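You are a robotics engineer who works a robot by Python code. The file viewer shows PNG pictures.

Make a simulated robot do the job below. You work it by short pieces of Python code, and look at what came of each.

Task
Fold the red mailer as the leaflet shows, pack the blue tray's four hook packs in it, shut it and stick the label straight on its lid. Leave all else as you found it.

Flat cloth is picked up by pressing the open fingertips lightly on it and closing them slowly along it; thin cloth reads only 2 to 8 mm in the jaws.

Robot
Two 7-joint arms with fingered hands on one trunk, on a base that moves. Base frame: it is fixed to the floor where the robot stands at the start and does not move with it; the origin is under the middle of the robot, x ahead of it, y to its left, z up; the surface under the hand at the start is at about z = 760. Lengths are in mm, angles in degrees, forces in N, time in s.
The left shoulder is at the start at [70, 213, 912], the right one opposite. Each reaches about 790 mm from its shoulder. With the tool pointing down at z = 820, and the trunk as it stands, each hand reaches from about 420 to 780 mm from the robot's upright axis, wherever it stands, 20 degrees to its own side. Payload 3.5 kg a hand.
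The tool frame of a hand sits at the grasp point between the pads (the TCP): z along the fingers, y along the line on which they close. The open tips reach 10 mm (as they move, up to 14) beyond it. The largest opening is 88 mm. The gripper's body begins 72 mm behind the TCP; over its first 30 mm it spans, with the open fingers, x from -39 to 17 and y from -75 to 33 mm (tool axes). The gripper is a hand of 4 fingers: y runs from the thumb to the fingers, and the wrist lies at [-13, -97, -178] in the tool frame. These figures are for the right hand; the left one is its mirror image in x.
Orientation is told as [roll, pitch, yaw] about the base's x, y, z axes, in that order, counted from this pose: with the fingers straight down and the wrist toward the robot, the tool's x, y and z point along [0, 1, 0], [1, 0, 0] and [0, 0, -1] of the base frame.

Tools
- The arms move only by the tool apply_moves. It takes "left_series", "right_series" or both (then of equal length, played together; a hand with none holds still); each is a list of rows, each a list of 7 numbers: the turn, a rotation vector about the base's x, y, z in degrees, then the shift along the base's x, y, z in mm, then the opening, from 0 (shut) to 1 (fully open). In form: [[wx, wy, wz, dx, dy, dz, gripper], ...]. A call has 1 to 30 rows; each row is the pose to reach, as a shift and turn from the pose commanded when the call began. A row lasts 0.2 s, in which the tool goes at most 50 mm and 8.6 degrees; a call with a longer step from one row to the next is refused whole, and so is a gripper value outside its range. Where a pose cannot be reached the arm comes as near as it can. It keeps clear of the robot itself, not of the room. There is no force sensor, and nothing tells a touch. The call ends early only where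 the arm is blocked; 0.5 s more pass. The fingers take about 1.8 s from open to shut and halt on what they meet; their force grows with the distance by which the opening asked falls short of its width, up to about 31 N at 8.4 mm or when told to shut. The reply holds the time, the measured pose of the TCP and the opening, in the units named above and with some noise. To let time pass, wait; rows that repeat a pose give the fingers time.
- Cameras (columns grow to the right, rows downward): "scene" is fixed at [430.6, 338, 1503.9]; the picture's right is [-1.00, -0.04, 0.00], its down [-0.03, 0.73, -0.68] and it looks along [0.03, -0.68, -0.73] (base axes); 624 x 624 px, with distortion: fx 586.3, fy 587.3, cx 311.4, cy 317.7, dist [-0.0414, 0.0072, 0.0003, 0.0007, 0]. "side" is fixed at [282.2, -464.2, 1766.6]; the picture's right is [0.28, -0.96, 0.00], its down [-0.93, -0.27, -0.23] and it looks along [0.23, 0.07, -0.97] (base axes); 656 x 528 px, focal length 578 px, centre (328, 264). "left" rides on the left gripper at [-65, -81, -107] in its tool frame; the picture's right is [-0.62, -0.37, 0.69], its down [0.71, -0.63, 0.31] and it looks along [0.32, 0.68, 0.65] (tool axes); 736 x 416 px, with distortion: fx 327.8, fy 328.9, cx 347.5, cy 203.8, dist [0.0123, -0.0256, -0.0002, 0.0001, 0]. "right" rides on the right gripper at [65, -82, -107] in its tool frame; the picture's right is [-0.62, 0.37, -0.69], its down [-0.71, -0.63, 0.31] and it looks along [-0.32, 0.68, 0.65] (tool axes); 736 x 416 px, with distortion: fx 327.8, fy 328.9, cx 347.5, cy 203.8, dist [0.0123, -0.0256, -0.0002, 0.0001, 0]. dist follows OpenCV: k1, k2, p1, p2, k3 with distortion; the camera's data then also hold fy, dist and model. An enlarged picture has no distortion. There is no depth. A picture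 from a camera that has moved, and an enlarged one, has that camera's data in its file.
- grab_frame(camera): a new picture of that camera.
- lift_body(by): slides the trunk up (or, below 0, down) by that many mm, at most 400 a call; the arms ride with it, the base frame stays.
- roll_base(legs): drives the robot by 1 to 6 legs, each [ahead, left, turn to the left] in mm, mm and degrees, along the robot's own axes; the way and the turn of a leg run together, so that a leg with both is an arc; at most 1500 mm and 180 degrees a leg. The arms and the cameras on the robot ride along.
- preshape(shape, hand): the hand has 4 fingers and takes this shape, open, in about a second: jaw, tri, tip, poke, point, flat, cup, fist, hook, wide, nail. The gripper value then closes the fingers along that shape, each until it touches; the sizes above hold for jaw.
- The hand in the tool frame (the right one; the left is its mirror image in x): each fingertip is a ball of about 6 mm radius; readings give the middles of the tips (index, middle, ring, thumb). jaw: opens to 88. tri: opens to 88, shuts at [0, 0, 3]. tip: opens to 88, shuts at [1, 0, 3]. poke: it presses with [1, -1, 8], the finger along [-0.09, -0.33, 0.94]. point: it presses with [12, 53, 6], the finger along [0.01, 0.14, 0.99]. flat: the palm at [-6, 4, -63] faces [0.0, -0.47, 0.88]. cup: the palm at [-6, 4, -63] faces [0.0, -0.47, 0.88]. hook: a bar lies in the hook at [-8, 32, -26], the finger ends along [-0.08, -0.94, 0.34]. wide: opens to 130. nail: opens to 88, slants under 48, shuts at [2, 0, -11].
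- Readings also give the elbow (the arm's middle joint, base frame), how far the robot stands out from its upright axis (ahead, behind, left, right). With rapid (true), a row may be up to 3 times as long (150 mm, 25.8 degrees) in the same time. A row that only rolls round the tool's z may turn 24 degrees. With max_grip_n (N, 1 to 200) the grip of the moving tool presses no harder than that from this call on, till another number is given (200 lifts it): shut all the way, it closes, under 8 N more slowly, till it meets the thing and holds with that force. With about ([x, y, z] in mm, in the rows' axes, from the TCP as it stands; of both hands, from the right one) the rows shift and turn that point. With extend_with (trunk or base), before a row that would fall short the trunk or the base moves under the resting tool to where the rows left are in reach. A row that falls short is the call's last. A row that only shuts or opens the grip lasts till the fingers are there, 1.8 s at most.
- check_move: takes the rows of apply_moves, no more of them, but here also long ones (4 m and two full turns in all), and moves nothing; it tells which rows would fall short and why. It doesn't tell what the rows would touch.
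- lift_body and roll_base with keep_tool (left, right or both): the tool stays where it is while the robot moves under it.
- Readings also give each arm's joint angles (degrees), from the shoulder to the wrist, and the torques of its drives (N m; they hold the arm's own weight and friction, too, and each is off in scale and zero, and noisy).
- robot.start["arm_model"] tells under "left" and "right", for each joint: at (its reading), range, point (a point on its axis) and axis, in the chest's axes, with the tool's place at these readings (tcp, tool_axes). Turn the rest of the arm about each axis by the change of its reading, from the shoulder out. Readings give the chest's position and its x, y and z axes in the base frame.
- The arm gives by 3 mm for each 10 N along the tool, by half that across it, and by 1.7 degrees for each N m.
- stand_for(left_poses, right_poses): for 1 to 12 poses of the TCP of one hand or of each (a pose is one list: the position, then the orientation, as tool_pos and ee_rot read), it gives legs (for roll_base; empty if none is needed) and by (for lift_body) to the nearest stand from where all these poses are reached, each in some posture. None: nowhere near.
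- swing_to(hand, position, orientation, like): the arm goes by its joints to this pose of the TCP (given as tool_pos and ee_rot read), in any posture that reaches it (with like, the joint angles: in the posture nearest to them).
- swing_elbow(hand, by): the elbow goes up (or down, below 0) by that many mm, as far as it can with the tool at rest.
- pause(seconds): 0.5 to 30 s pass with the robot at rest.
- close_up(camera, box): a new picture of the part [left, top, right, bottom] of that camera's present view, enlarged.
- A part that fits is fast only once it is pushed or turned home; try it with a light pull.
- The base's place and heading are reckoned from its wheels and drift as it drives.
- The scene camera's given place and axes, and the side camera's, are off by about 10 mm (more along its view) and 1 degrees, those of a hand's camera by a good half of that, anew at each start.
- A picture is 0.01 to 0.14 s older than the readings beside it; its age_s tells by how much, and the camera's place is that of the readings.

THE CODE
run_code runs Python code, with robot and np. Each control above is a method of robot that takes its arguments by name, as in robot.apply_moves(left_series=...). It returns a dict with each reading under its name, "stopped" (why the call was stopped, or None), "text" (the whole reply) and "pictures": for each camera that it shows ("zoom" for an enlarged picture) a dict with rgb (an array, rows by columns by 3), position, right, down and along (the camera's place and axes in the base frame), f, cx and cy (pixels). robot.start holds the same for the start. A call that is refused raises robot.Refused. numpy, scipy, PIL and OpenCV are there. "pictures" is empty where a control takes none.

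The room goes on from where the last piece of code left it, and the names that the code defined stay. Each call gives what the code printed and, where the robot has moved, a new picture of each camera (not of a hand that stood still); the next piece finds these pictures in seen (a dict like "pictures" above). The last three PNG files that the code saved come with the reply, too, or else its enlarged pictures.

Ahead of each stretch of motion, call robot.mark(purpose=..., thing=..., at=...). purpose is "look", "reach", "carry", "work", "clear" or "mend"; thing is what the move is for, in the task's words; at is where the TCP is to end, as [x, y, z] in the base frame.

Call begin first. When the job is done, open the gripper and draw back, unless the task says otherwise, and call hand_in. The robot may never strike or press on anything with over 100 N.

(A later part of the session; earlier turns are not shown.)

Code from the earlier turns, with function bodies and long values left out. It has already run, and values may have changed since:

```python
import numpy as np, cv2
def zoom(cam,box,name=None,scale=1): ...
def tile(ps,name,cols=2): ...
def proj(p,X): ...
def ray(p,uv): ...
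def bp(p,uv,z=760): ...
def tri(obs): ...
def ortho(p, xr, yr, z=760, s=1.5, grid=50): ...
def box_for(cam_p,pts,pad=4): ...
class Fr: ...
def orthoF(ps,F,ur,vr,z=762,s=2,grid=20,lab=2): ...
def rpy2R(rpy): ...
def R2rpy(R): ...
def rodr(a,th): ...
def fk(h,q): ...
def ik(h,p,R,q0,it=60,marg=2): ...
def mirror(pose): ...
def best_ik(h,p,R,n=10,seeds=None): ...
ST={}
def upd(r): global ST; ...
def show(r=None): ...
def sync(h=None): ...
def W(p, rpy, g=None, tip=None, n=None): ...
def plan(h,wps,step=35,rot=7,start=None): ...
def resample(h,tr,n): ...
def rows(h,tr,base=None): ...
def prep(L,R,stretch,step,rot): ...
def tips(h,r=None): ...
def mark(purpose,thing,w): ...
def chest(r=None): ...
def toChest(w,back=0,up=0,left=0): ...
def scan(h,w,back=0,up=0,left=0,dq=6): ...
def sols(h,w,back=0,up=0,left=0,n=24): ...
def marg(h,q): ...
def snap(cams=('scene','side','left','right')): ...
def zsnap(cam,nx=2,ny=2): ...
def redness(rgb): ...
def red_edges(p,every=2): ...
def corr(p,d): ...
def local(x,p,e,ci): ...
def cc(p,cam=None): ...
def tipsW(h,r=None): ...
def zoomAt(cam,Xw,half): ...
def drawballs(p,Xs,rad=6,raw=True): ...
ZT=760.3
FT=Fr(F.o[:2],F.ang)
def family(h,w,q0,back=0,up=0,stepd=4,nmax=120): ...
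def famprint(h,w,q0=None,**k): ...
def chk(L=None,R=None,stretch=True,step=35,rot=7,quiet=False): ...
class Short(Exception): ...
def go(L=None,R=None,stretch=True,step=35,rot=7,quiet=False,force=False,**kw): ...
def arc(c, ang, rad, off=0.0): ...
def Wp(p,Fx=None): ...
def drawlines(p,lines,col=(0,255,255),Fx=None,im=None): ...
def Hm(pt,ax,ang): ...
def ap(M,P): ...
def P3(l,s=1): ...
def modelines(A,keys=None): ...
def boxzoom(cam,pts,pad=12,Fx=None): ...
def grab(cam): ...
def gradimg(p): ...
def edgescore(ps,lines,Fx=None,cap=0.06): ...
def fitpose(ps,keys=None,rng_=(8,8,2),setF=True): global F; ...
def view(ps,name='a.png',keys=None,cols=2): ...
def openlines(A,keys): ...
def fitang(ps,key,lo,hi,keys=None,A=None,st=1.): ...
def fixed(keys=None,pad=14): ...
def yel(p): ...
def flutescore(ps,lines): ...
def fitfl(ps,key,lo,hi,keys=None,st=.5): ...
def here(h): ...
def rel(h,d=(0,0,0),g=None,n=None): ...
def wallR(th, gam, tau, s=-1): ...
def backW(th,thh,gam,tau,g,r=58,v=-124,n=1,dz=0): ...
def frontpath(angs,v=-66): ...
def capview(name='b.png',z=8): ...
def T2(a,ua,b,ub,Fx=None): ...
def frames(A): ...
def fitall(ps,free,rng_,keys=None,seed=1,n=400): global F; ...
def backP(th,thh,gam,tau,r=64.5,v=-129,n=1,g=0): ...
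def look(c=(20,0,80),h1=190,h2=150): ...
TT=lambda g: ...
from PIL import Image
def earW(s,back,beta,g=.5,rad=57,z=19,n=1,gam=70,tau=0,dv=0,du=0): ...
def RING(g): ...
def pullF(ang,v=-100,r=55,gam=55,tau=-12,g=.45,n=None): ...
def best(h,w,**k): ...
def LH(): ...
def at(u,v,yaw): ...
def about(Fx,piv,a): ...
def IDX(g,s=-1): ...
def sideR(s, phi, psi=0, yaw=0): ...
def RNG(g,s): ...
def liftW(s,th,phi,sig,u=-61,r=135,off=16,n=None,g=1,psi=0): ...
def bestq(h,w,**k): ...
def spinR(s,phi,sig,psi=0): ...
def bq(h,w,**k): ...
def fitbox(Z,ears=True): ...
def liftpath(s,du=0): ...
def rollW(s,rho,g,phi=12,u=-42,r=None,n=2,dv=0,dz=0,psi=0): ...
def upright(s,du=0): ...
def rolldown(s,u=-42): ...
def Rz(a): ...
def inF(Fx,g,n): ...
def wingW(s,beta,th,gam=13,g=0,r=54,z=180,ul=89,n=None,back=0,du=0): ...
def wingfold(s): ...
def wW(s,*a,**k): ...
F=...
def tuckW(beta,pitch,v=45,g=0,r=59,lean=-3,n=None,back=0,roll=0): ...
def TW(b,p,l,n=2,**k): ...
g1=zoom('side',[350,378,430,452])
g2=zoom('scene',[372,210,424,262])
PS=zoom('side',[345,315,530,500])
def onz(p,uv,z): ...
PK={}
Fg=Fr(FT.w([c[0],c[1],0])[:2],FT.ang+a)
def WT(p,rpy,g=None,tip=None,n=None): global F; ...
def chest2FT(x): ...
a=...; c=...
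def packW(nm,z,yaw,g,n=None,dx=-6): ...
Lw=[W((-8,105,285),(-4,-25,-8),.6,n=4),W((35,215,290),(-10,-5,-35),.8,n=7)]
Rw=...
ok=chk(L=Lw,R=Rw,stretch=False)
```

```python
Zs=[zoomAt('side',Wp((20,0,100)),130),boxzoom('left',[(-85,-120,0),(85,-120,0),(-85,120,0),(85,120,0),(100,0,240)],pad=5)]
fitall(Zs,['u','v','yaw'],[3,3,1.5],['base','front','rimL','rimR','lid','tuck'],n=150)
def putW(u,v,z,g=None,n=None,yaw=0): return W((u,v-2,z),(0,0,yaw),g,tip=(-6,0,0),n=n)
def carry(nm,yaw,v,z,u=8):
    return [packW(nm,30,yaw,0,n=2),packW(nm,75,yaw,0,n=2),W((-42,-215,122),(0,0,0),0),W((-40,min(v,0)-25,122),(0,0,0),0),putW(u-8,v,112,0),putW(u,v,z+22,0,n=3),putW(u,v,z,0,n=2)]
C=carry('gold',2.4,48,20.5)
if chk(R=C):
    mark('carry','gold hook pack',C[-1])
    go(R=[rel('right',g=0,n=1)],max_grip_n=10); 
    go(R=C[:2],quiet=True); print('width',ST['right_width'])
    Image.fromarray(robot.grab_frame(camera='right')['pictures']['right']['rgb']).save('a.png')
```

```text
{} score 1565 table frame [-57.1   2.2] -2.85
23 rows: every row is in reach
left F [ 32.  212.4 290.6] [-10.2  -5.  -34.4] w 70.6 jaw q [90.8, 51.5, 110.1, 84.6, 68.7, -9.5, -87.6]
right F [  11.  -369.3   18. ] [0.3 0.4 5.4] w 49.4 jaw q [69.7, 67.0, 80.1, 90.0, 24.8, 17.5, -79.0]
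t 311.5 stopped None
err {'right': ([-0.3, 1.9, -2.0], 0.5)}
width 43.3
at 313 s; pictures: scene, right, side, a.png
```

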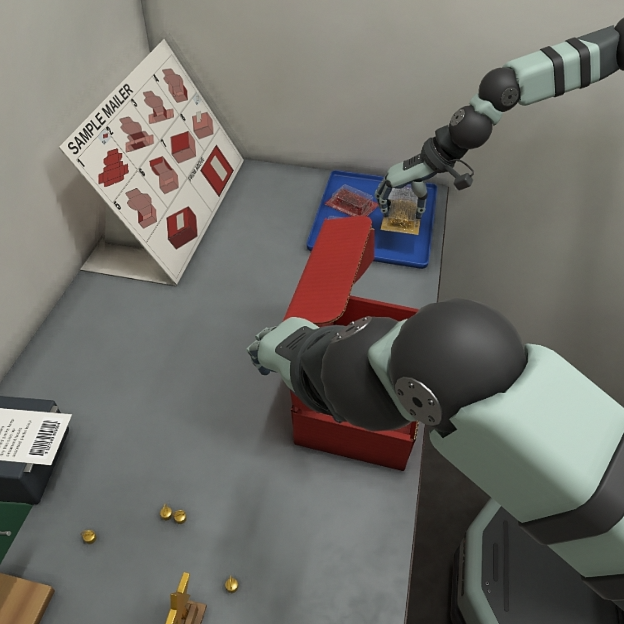

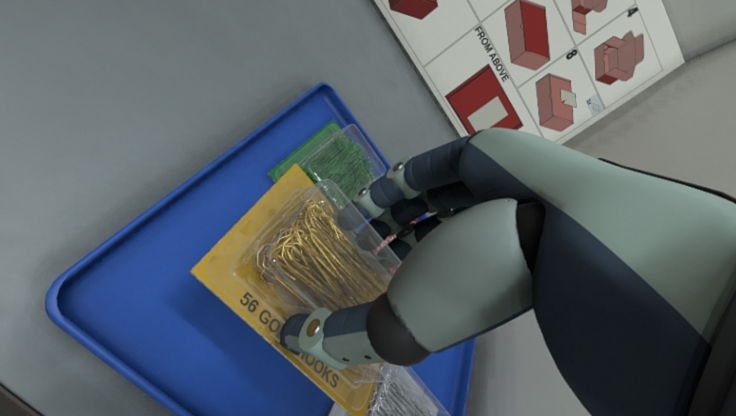

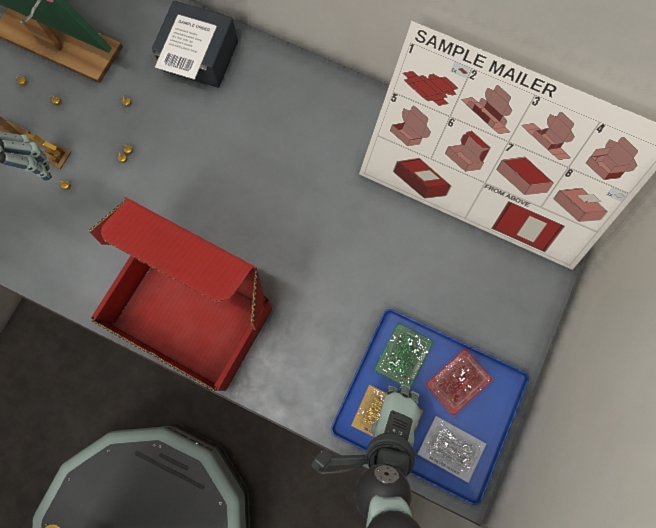

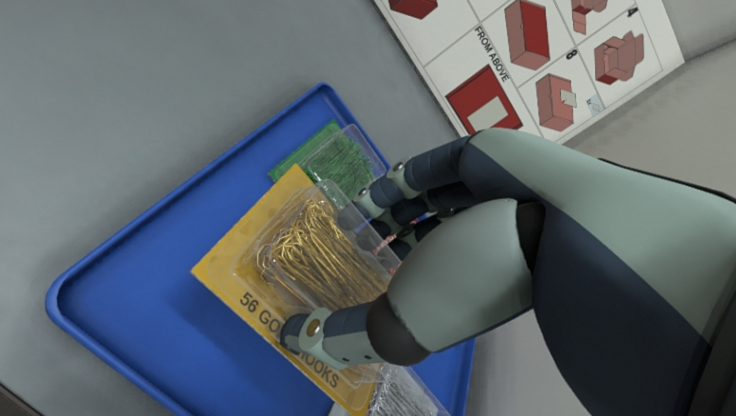

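```python
go(R=C[2:])
print(tips('right').round(1))
a=boxzoom('left',[(-85,-120,0),(85,-120,0),(-85,120,0),(85,120,0),(85,120,90),(-85,120,90)],pad=5); tile([a],'a.png',1)
```

```text
left F [ 31.9 214.4 287.5] [-10.3  -5.2 -34.4] w 70.6 jaw q [89.6, 51.2, 112.0, 84.5, 69.6, -8.7, -88.1]
right F [ 6.3 51.9 19.7] [-0.   0.2  0.2] w 43.1 jaw q [84.8, -7.4, 59.6, 69.4, 54.6, 31.5, -9.1]
t 317.8 stopped None
err {'right': ([-1.7, -0.1, -0.8], 0.3)}
[[ 28.9  57.5  15.1]
 [ 29.7  41.   16.1]
 [ 28.7  28.7  19.3]
 [-28.5  51.9  16.8]]
at 318 s; pictures: scene, right, side, a.png
```

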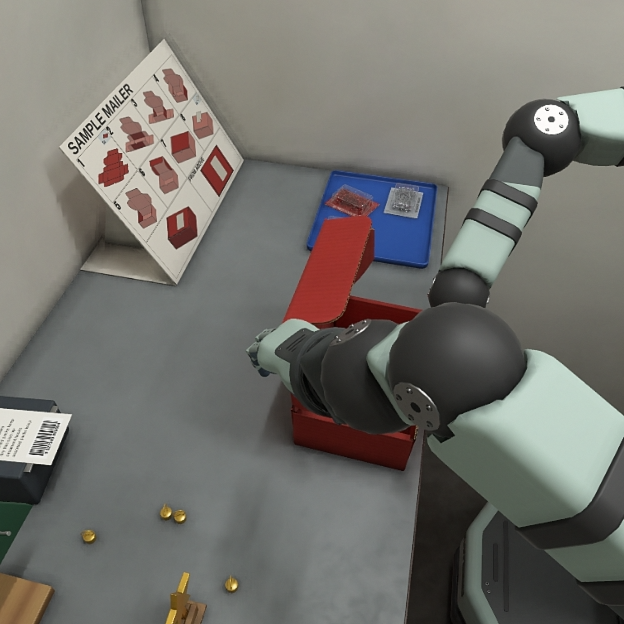

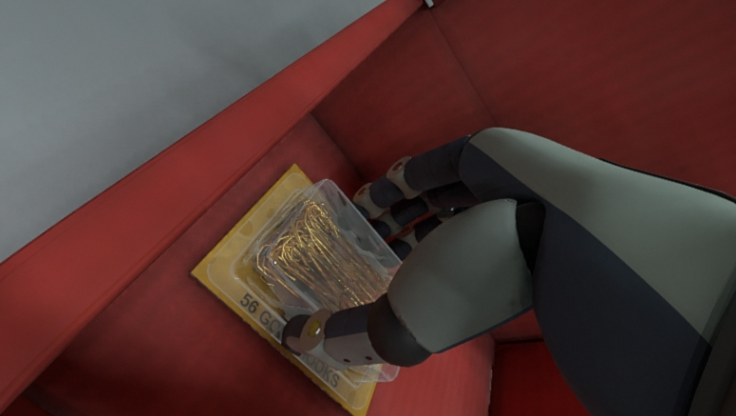

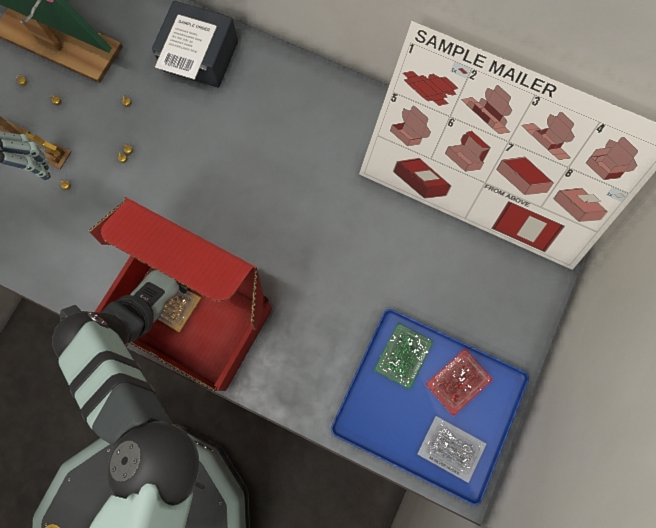

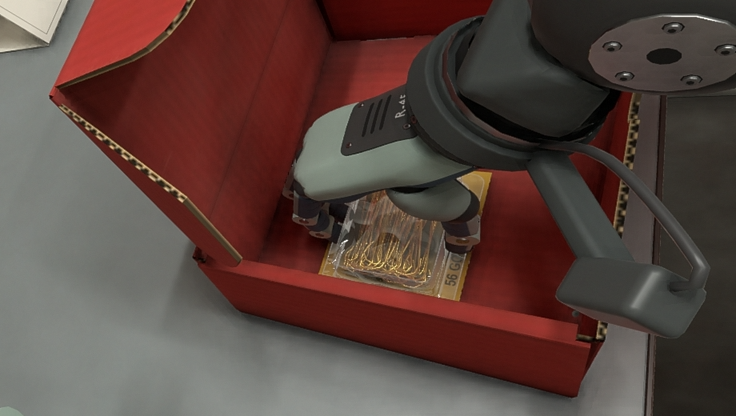

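```python
def leave(u,v,g,nm,yaw,g2):
    return [rel('right',(0,0,-.5),g=g,n=3),putW(u-8,v,70,g,n=2),W((-25,v-25,112),(0,0,0),g,n=2),W((-42,-200,112),(0,0,0),g2),packW(nm,62,yaw,g2)]
ws=leave(8,48,.78,'silver',-2.8,.85)+[packW('silver',20,-2.8,.85,n=3)]
mark('clear','gold hook pack',ws[2]); go(R=ws[:3],max_grip_n=200,quiet=True)
mark('reach','silver hook pack',ws[-1]); go(R=ws[3:])
print((FT.l(tipsW('right'))-[0,0,ZT]).round(1))
a=boxzoom('left',[(-85,-120,0),(85,-120,0),(-85,120,0),(85,120,0),(85,120,90),(-85,120,90)],pad=5); tile([a],'a.png',1)
```

```text
left F [ 33.7 213.5 289.1] [-10.2  -5.  -34.4] w 70.6 jaw q [87.1, 51.2, 114.0, 84.4, 69.8, -7.6, -89.1]
right F [  17.9 -493.1   19.2] [0.1 0.1 0.3] w 75.5 jaw q [86.3, 65.5, 48.4, 70.9, 10.4, -1.7, -72.3]
t 325.7 stopped None
err {'right': ([0.6, 1.4, -0.8], 0.3)}
[[ -19.4 -486.9   15.5]
 [ -20.5 -501.8   15.2]
 [ -20.3 -516.7   19.2]
 [-107.5 -488.7   15.7]]
at 326 s; pictures: scene, right, side, a.png
```

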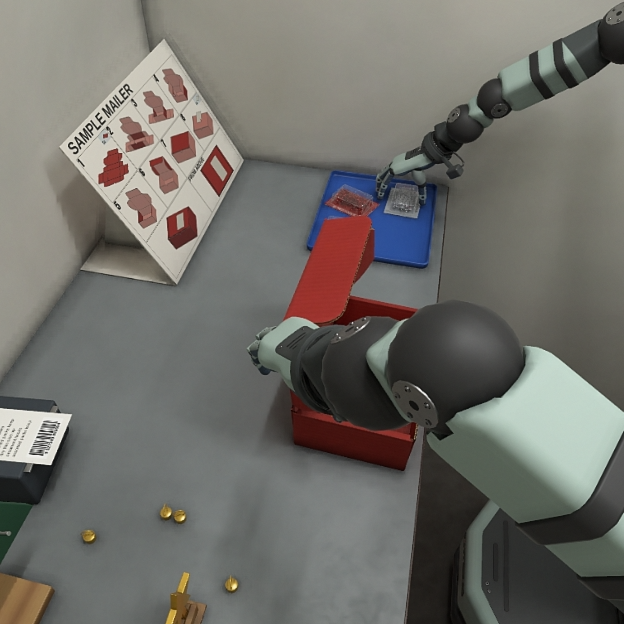

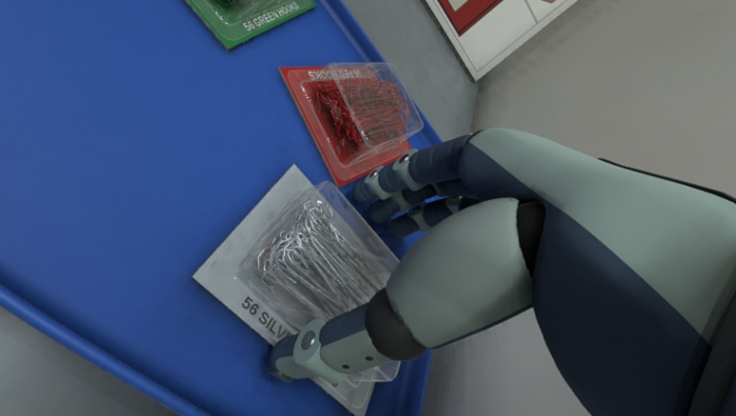

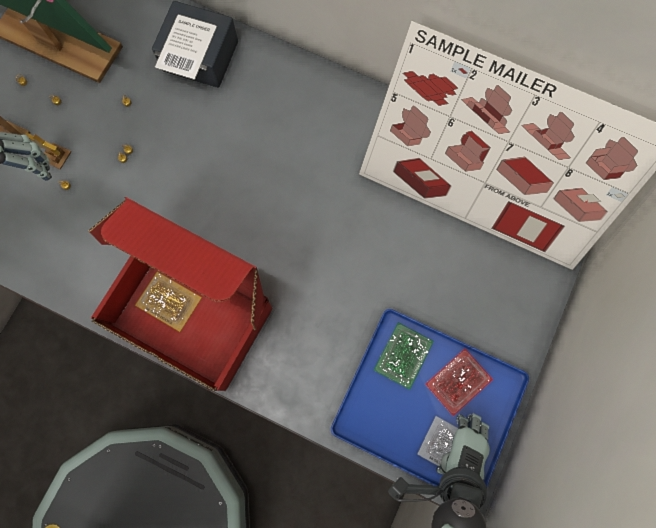

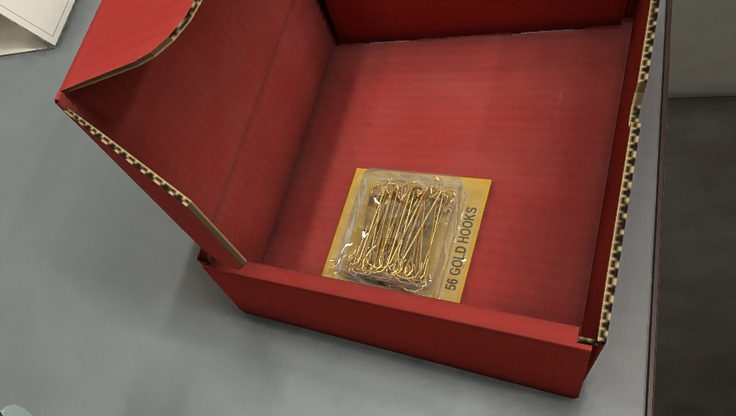

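```python
print('gold right edge',[(F.l(bp(cc(a),q,ZT+5))[:2]).round(1).tolist() for q in ((356,168),(492,180))])
def carry(nm,yaw,v,z,u=8,z0=0):
    mid=[W((-40,-25,122+z0),(0,0,0),0)] if v>0 else [W((-35,-85,122+z0),(0,0,0),0)]
    return [packW(nm,30,yaw,0,n=2),packW(nm,75,yaw,0,n=2),W((-42,-215,122+z0),(0,0,0),0)]+mid+[putW(u-8,v,112,0),putW(u,v,z+22,0,n=3),putW(u,v,z,0,n=2)]
C=carry('silver',-2.8,-50,20)
if chk(R=C):
    mark('carry','silver hook pack',C[-1])
    go(R=[rel('right',g=0,n=1)],max_grip_n=10,quiet=True)
    go(R=C[:2],quiet=True); print('width',ST['right_width'])
    if 35<ST['right_width']<56:
        go(R=C[2:])
        a=boxzoom('left',[(-85,-120,0),(85,-120,0),(-85,120,0),(85,120,0),(85,120,90),(-85,120,90)],pad=5); tile([a],'a.png',1)
```

```text
gold right edge [[36.9, 2.2], [-33.3, 4.0]]
24 rows: every row is in reach
width 43.2
left F [ 32.2 215.9 289.1] [-10.3  -5.  -34.3] w 70.6 jaw q [87.3, 51.3, 113.7, 84.7, 69.5, -7.6, -88.9]
right F [  9.  -42.3  18.6] [0.  0.2 0.3] w 43.0 jaw q [86.2, 9.8, 57.1, 85.0, 47.6, 37.2, -14.4]
t 333.2 stopped None
err {'right': ([1.0, 3.7, -1.4], 0.3)}
at 333 s; pictures: scene, right, side, a.png
```

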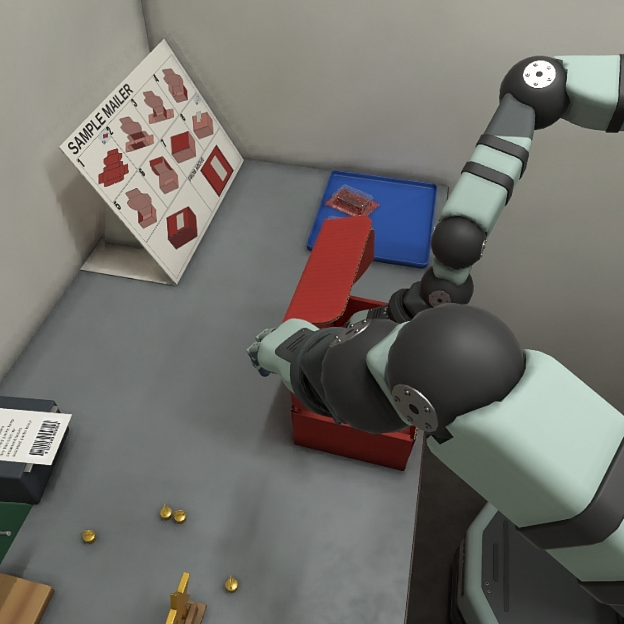

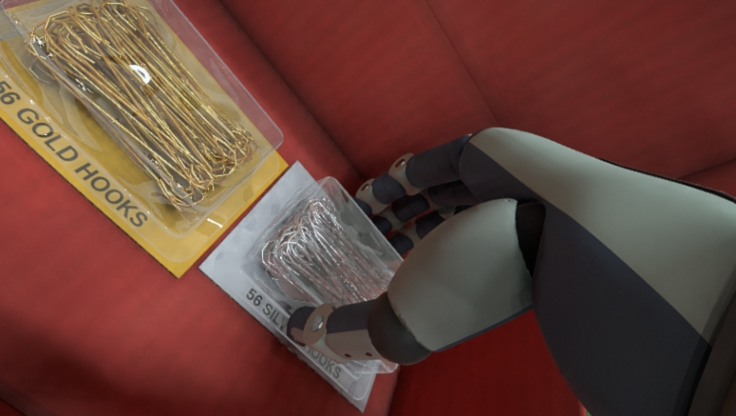

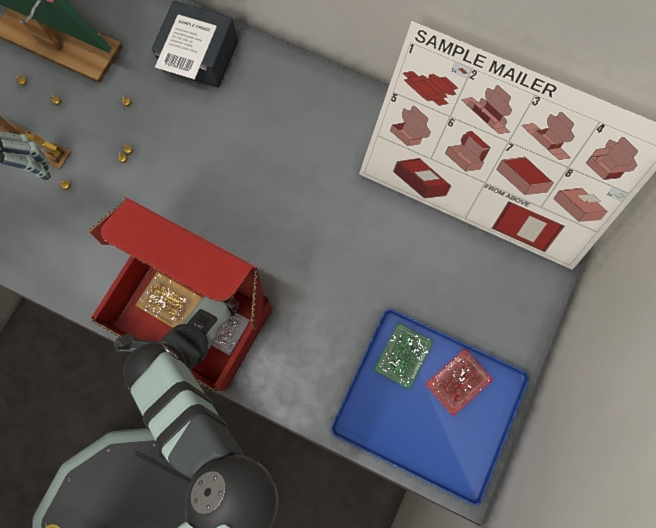

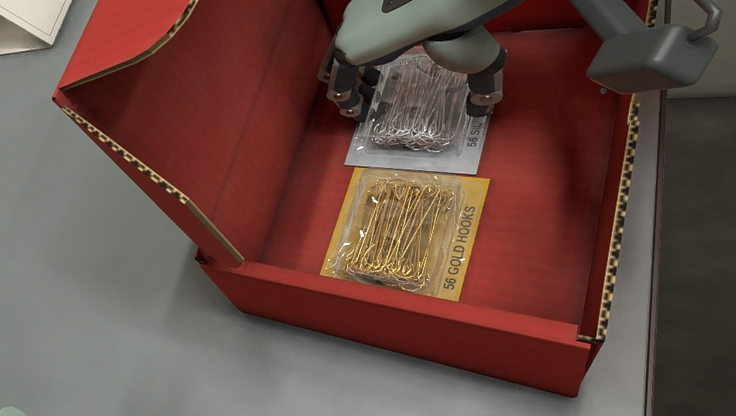

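```python
def packW(nm,z,yaw,g,n=None,dx=-8):
    c,a=PK[nm]; return WT((c[0]-2,c[1]-2,z),(0,0,yaw),g,tip=(dx,0,0),n=n)
ws=[rel('right',(0,0,-.5),g=.78,n=3),putW(0,-50,70,.78,n=2),W((-35,-75,112),(0,0,0),.8,n=2),W((-40,-195,112),(0,0,0),1),WT((10,-320,85),(0,0,-2),1),packW('green',45,-1.9,1)]
mark('clear','silver hook pack',ws[2]); go(R=ws[:3],max_grip_n=200,quiet=True)
mark('reach','green hook pack',ws[-1]); go(R=ws[3:])
def packlines(nm):
    c,a=PK[nm]; Fp=Fr(FT.w([c[0],c[1],0])[:2],FT.ang+a)
    return [[(x*p,y*q,z) for p,q in ((1,1),(1,-1),(-1,-1),(-1,1),(1,1))] for x,y,z in ((35,46.5,5),(24.3,36.3,25.5))],Fp
hc=robot.grab_frame(camera='right')['pictures']['right']; hc['cam']='right'
L_,Fp=packlines('green'); im=drawlines(hc,L_,Fx=Fp); L2,Fp2=packlines('red'); im=drawlines(hc,L2,Fx=Fp2,im=im)
Image.fromarray(cv2.resize(im,None,fx=2,fy=2,interpolation=cv2.INTER_CUBIC)).save('a.png')
print((Fp.l(tipsW('right'))-[0,0,ZT]).round(1))
a=boxzoom('left',[(-85,-120,0),(85,-120,0),(-85,120,0),(85,120,0),(85,120,90),(-85,120,90)],pad=5); s2=boxzoom('side',[(-85,-120,0),(85,-120,0),(-85,120,0),(85,120,0),(85,120,90),(-85,120,90)],pad=5); tile([a,s2],'b.png')
```

```text
left F [ 33.3 215.1 290.1] [-10.1  -5.  -34.4] w 70.6 jaw q [87.1, 51.4, 113.7, 84.8, 69.4, -7.6, -88.9]
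right F [ 115.6 -353.6   44.8] [0.2 0.1 0.9] w 88.1 jaw q [88.4, 43.8, 52.4, 65.1, 21.2, 4.6, -58.8]
t 339.4 stopped None
err {'right': ([2.1, -0.1, -0.2], 0.2)}
[[-10.4  49.7  42.9]
 [  5.2  50.4  40.4]
 [ 17.8  50.1  44.1]
 [ -6.6 -50.2  43.8]]
at 339 s; pictures: scene, right, side, a.png, b.png
```

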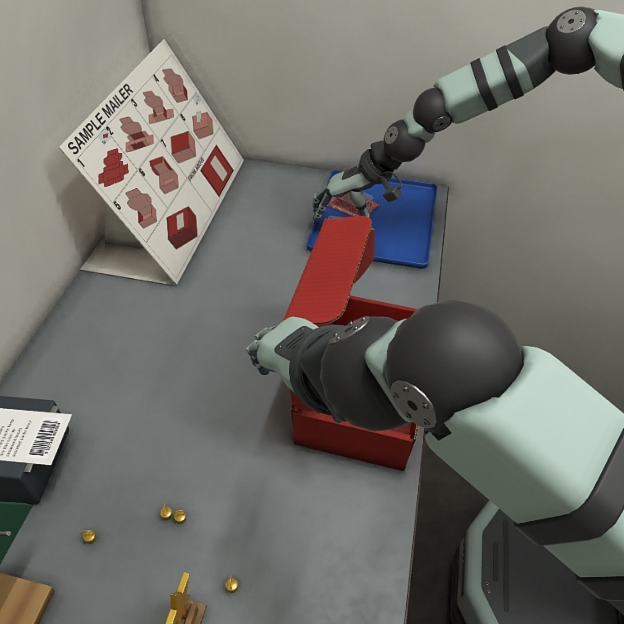

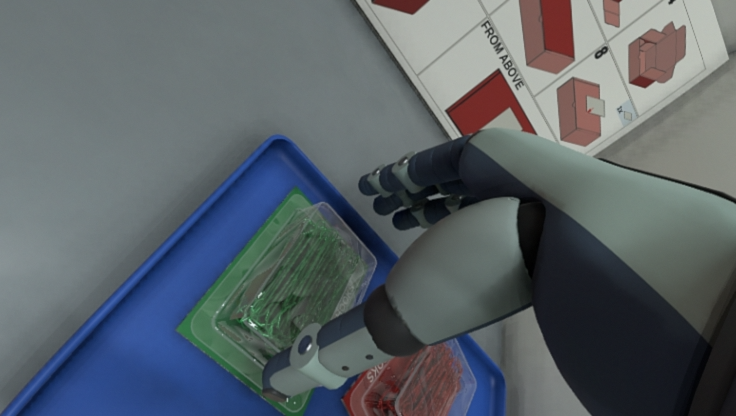

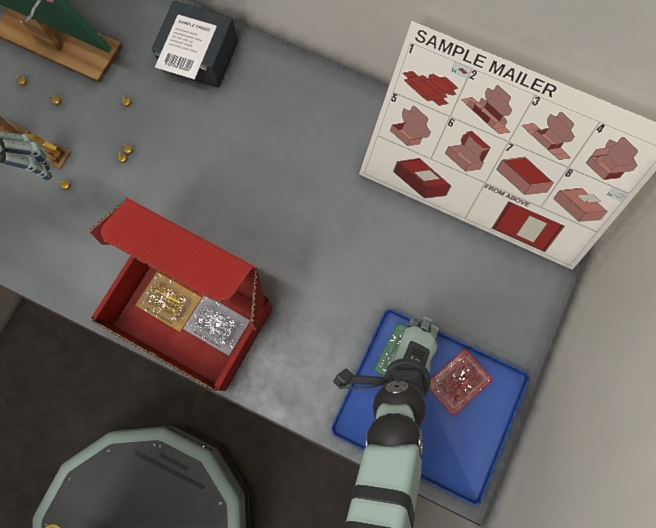

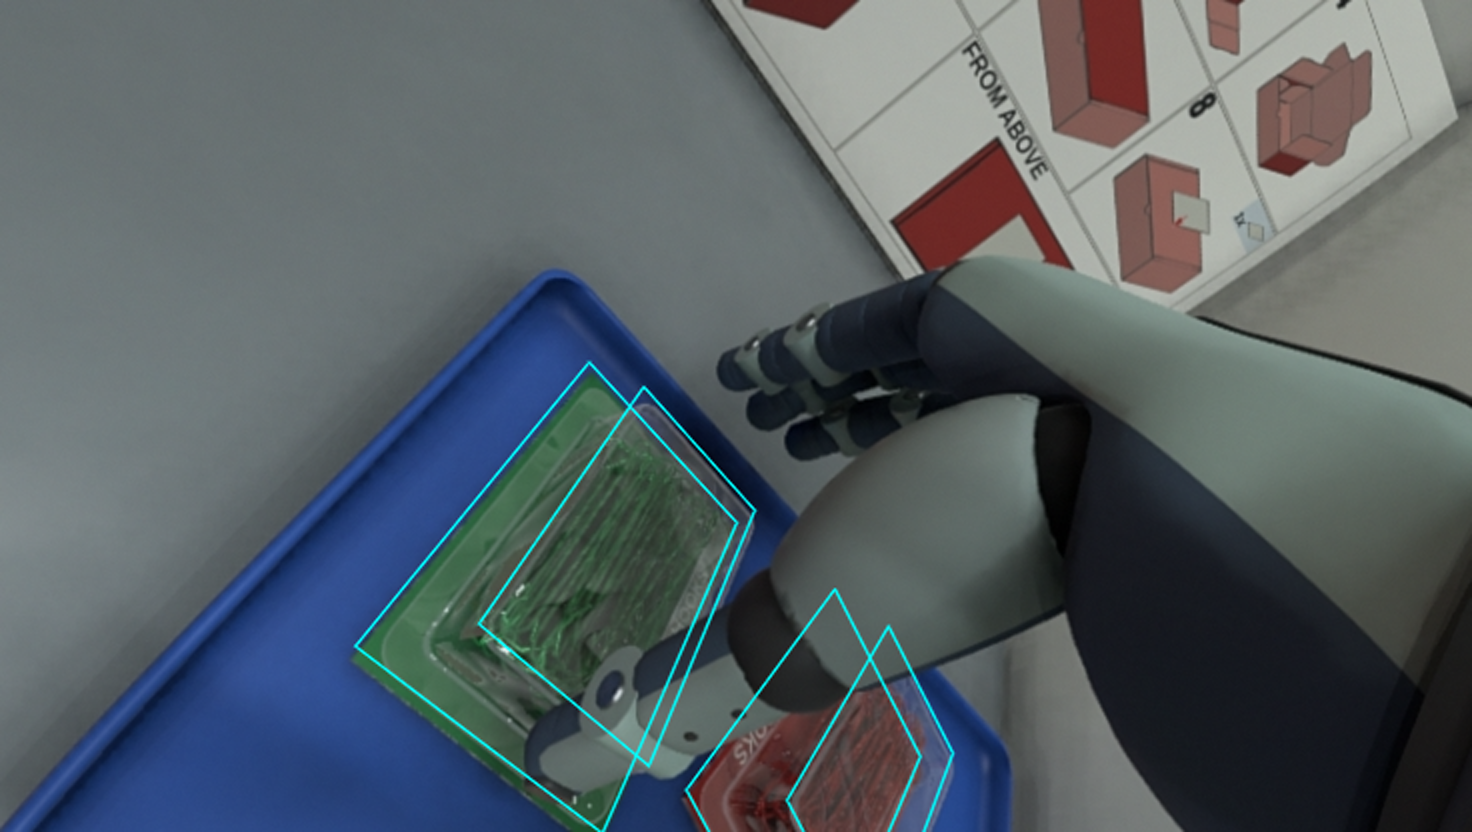

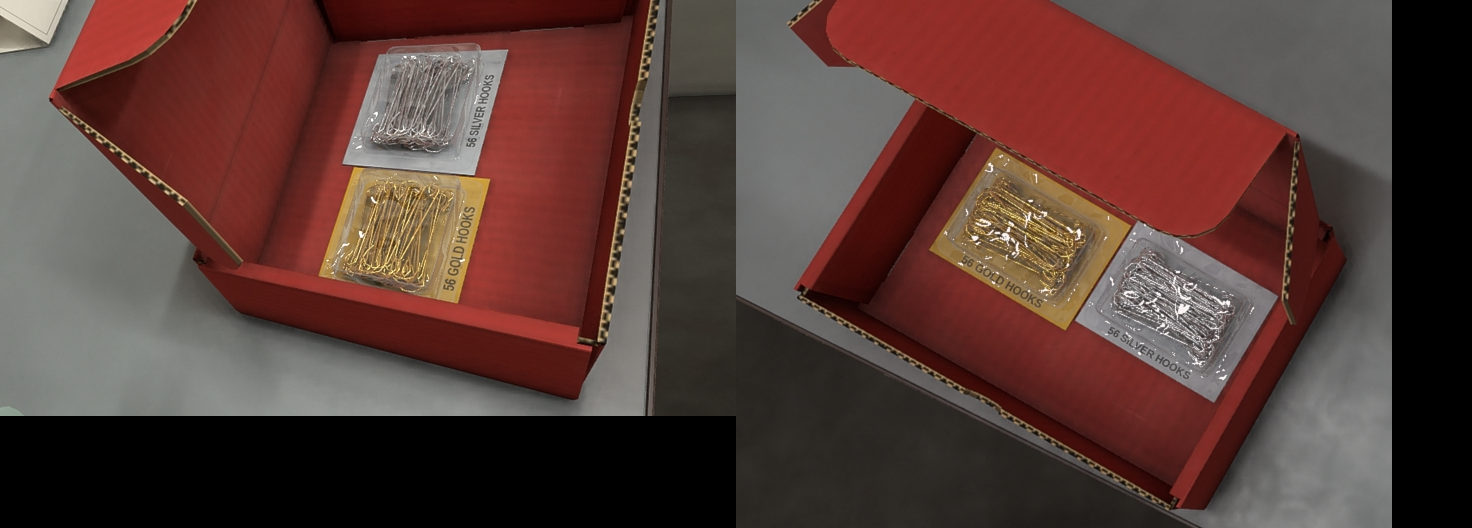

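```python
def packW(nm,z,yaw,g,n=None,dx=-8):
    c,a=PK[nm]; return WT((c[0]-4.5,c[1]-2,z),(0,0,yaw),g,tip=(dx,0,0),n=n)
def carry2(nm,yaw,v,z,u=5):
    mid=[W((-45,-25,124),(0,0,0),0)] if v>0 else [W((-42,-80,124),(0,0,0),0)]
    return [packW(nm,30,yaw,0,n=2),packW(nm,70,yaw,0,n=2),W((-45,-225,124),(0,0,0),0)]+mid+[putW(u-10,v,112,0),putW(u,v,z+20,0,n=3),putW(u,v,z,0,n=2)]
C=carry2('green',-1.9,49,42)
w=packW('green',19.5,-1.9,.96,n=3)
if chk(R=[w]+C):
    mark('reach','green hook pack',w); go(R=[w],quiet=True); print((Fp.l(tipsW('right'))-[0,0,ZT]).round(1))
    mark('carry','green hook pack',C[-1])
    go(R=[rel('right',g=0,n=1)],max_grip_n=10,quiet=True)
    go(R=C[:2],quiet=True); print('width',ST['right_width'])
    Image.fromarray(robot.grab_frame(camera='right')['pictures']['right']['rgb']).save('b.png')
    if 60<ST['right_width']<80:
        go(R=C[2:])
        a=boxzoom('left',[(-85,-120,0),(85,-120,0),(-85,120,0),(85,120,0),(85,120,90),(-85,120,90)],pad=5); tile([a],'a.png',1)
```

```text
27 rows: every row is in reach
[[-10.9  42.3  18.1]
 [  3.3  42.1  15.7]
 [ 17.8  41.9  19.4]
 [ -5.4 -55.3  18.9]]
width 66.6
left F [ 30.7 215.6 289.6] [-10.1  -5.1 -34.4] w 70.6 jaw q [87.2, 51.3, 113.7, 84.8, 69.4, -7.5, -88.9]
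right F [ 5.5 57.8 41.6] [0.  0.2 0.1] w 65.9 jaw q [87.0, -8.7, 58.9, 70.3, 56.0, 29.8, -6.5]
t 348.0 stopped None
err {'right': ([0.5, 4.8, -0.4], 0.2)}
at 348 s; pictures: scene, right, side, b.png, a.png
```

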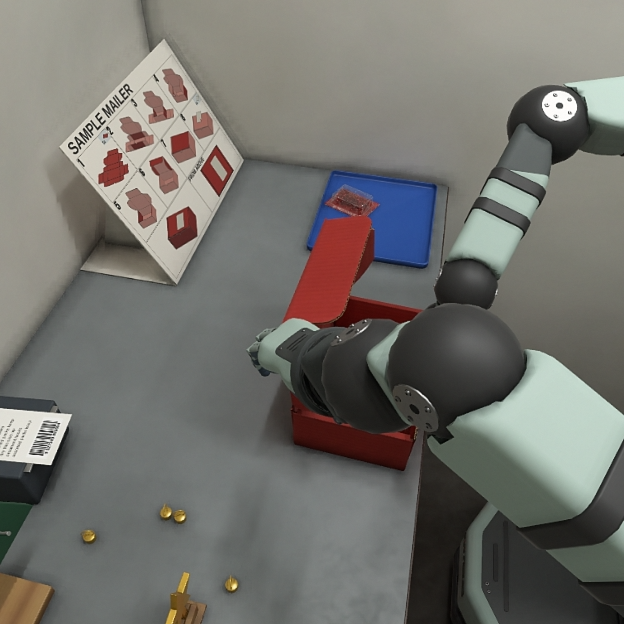

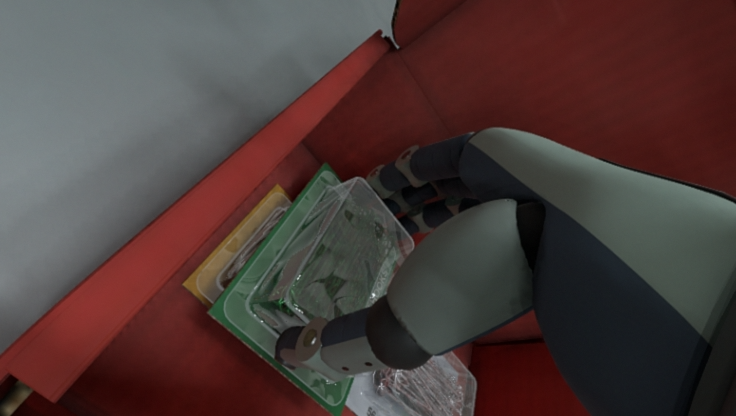

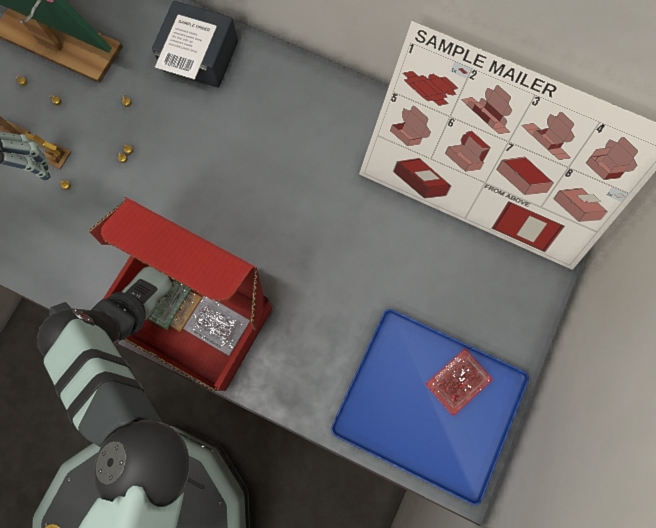

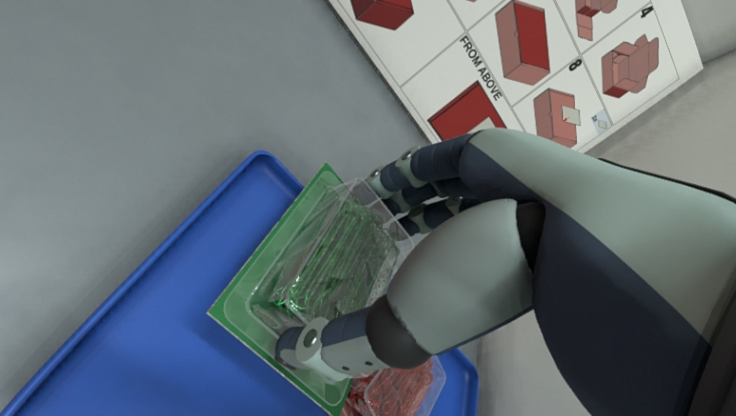

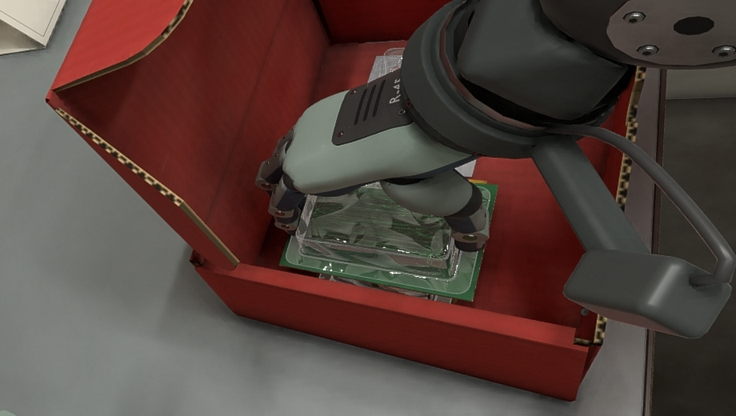

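```python
X=np.array([F.l(bp(cc(a),q,ZT+27))[:2] for q in ((280,263),(474,301),(497,184))]); print('green centre',((X[0]+X[2])/2).round(1),X.round(1).tolist())
def packW(nm,z,yaw,g,n=None,dx=-8,du=-2):
    c,a=PK[nm]; return WT((c[0]+du,c[1]-1,z),(0,0,yaw),g,tip=(dx,0,0),n=n)
ws=[rel('right',(0,0,-.5),g=1,n=3),putW(0,49,85,1,n=2),W((-35,10,114),(0,0,0),1,n=2),W((-45,-195,114),(0,0,0),1),WT((5,-390,85),(0,0,-18),1),packW('red',40,-22.4,1)]
mark('clear','green hook pack',ws[2]); go(R=ws[:3],max_grip_n=200,quiet=True)
mark('reach','red hook pack',ws[-1]); go(R=ws[3:])
hc=robot.grab_frame(camera='right')['pictures']['right']; hc['cam']='right'
L_,Fp=packlines('red'); im=drawlines(hc,L_,Fx=Fp)
Image.fromarray(cv2.resize(im,None,fx=2,fy=2,interpolation=cv2.INTER_CUBIC)).save('a.png')
print((Fp.l(tipsW('right'))-[0,0,ZT]).round(1))
a=boxzoom('left',[(-85,-120,0),(85,-120,0),(-85,120,0),(85,120,0),(85,120,90),(-85,120,90)],pad=5); s2=boxzoom('side',[(-85,-120,0),(85,-120,0),(-85,120,0),(85,120,0),(85,120,90),(-85,120,90)],pad=5); tile([a,s2],'b.png')
```

```text
green centre [ 6.5 52.9] [[53.1, 87.3], [-41.1, 88.5], [-40.1, 18.4]]
left F [ 31.8 213.5 290.7] [-10.3  -5.1 -34.4] w 70.6 jaw q [82.7, 51.1, 117.7, 85.0, 69.9, -5.4, -90.6]
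right F [ 119.7 -454.8   37.9] [  0.1   0.  -19.4] w 79.8 jaw q [80.7, 42.0, 54.5, 46.1, 23.5, 1.6, -48.7]
t 355.7 stopped None
err {'right': ([-2.0, 0.6, -2.1], 0.2)}
[[-11.5  46.6  35.4]
 [  3.8  45.7  35. ]
 [ 17.   45.9  38.6]
 [ -6.  -53.5  37.3]]
at 358 s; pictures: scene, right, side, a.png, b.png
```

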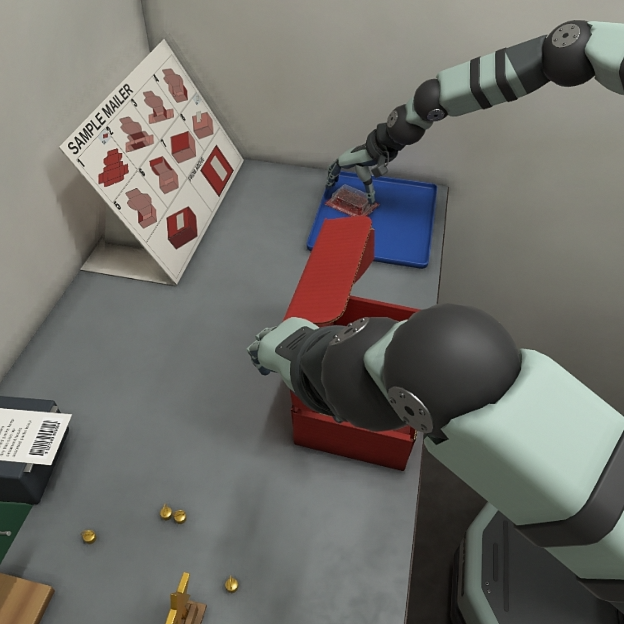

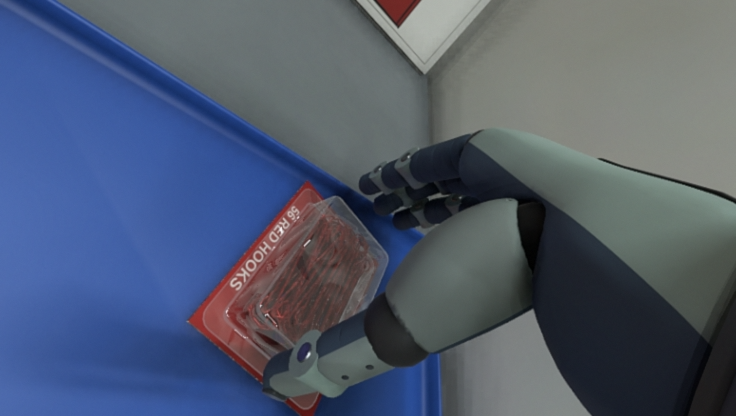

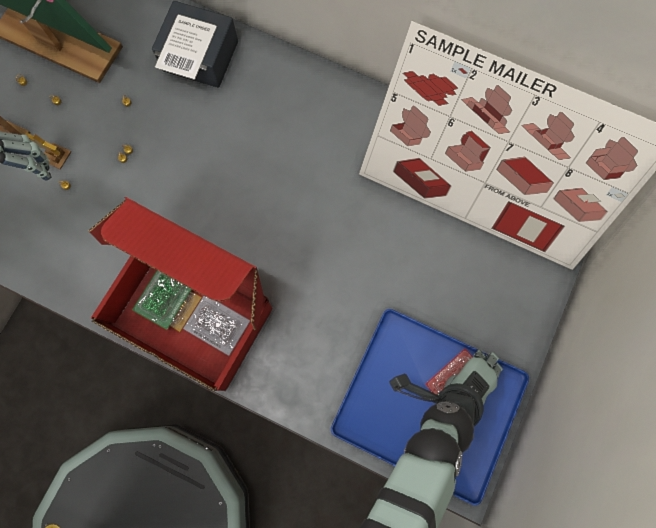

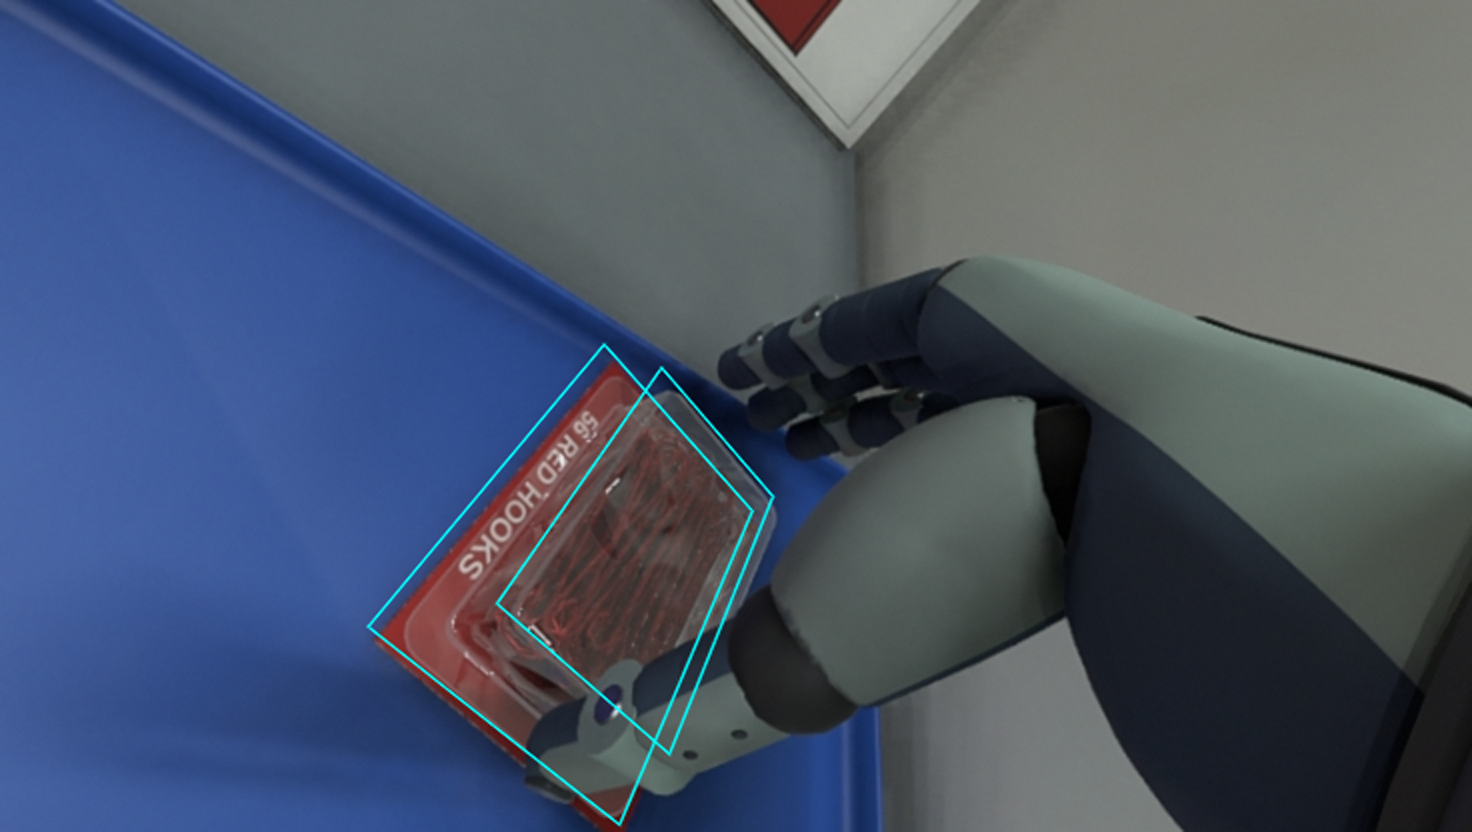

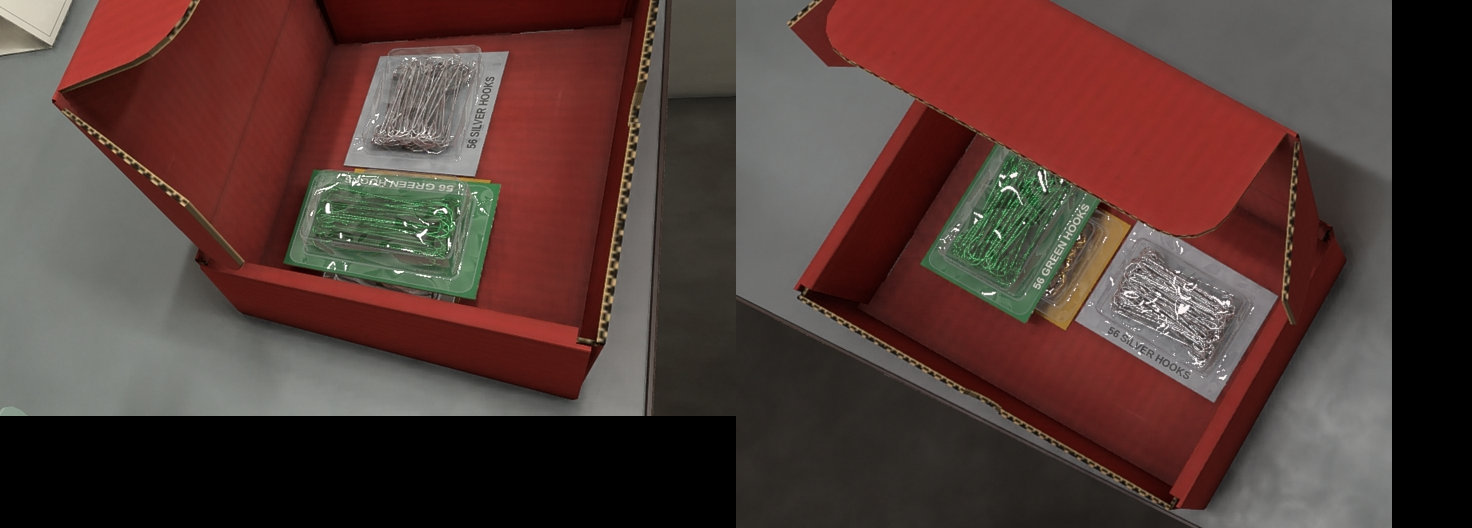

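```python
X=np.array([F.l(bp(cc(a),q,ZT+5))[:2] for q in ((344,165),(475,175),(508,52))]); cs=(X[0]+X[2])/2; print('silver centre',cs.round(1))
C=carry2('red',-22.4,cs[1],42,u=cs[0]-1)
w=packW('red',21,-22.4,.97,n=3,dx=-6)
C[0]=packW('red',31,-22.4,0,n=2,dx=-6)
if chk(R=[w]+C):
    mark('reach','red hook pack',w); go(R=[w],quiet=True); print((Fp.l(tipsW('right'))-[0,0,ZT]).round(1))
    mark('carry','red hook pack',C[-1])
    go(R=[rel('right',g=0,n=1)],max_grip_n=10,quiet=True)
    go(R=C[:2],quiet=True); print('width',ST['right_width'])
    Image.fromarray(robot.grab_frame(camera='right')['pictures']['right']['rgb']).save('b.png')
    if 60<ST['right_width']<80:
        go(R=C[2:])
        a=boxzoom('left',[(-85,-120,0),(85,-120,0),(-85,120,0),(85,120,0),(85,120,90),(-85,120,90)],pad=5); tile([a],'a.png',1)
```

```text
silver centre [  8.  -45.3]
28 rows: every row is in reach
[[-10.8  42.6  16.4]
 [  2.5  44.6  16.3]
 [ 16.8  45.2  17.8]
 [ -5.3 -53.4  17.7]]
width 77.4
left F [ 31.  215.3 289.2] [-10.3  -5.2 -34.4] w 70.6 jaw q [81.7, 51.0, 118.5, 84.8, 69.8, -4.9, -91.1]
right F [  8.3 -38.9  42.6] [ 0.2 -0.3 -0. ] w 77.8 jaw q [85.8, 9.9, 58.8, 85.2, 48.9, 38.0, -14.4]
t 368.6 stopped None
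err {'right': ([1.3, 2.4, 0.6], 0.4)}
at 369 s; pictures: scene, right, side, b.png, a.png
```

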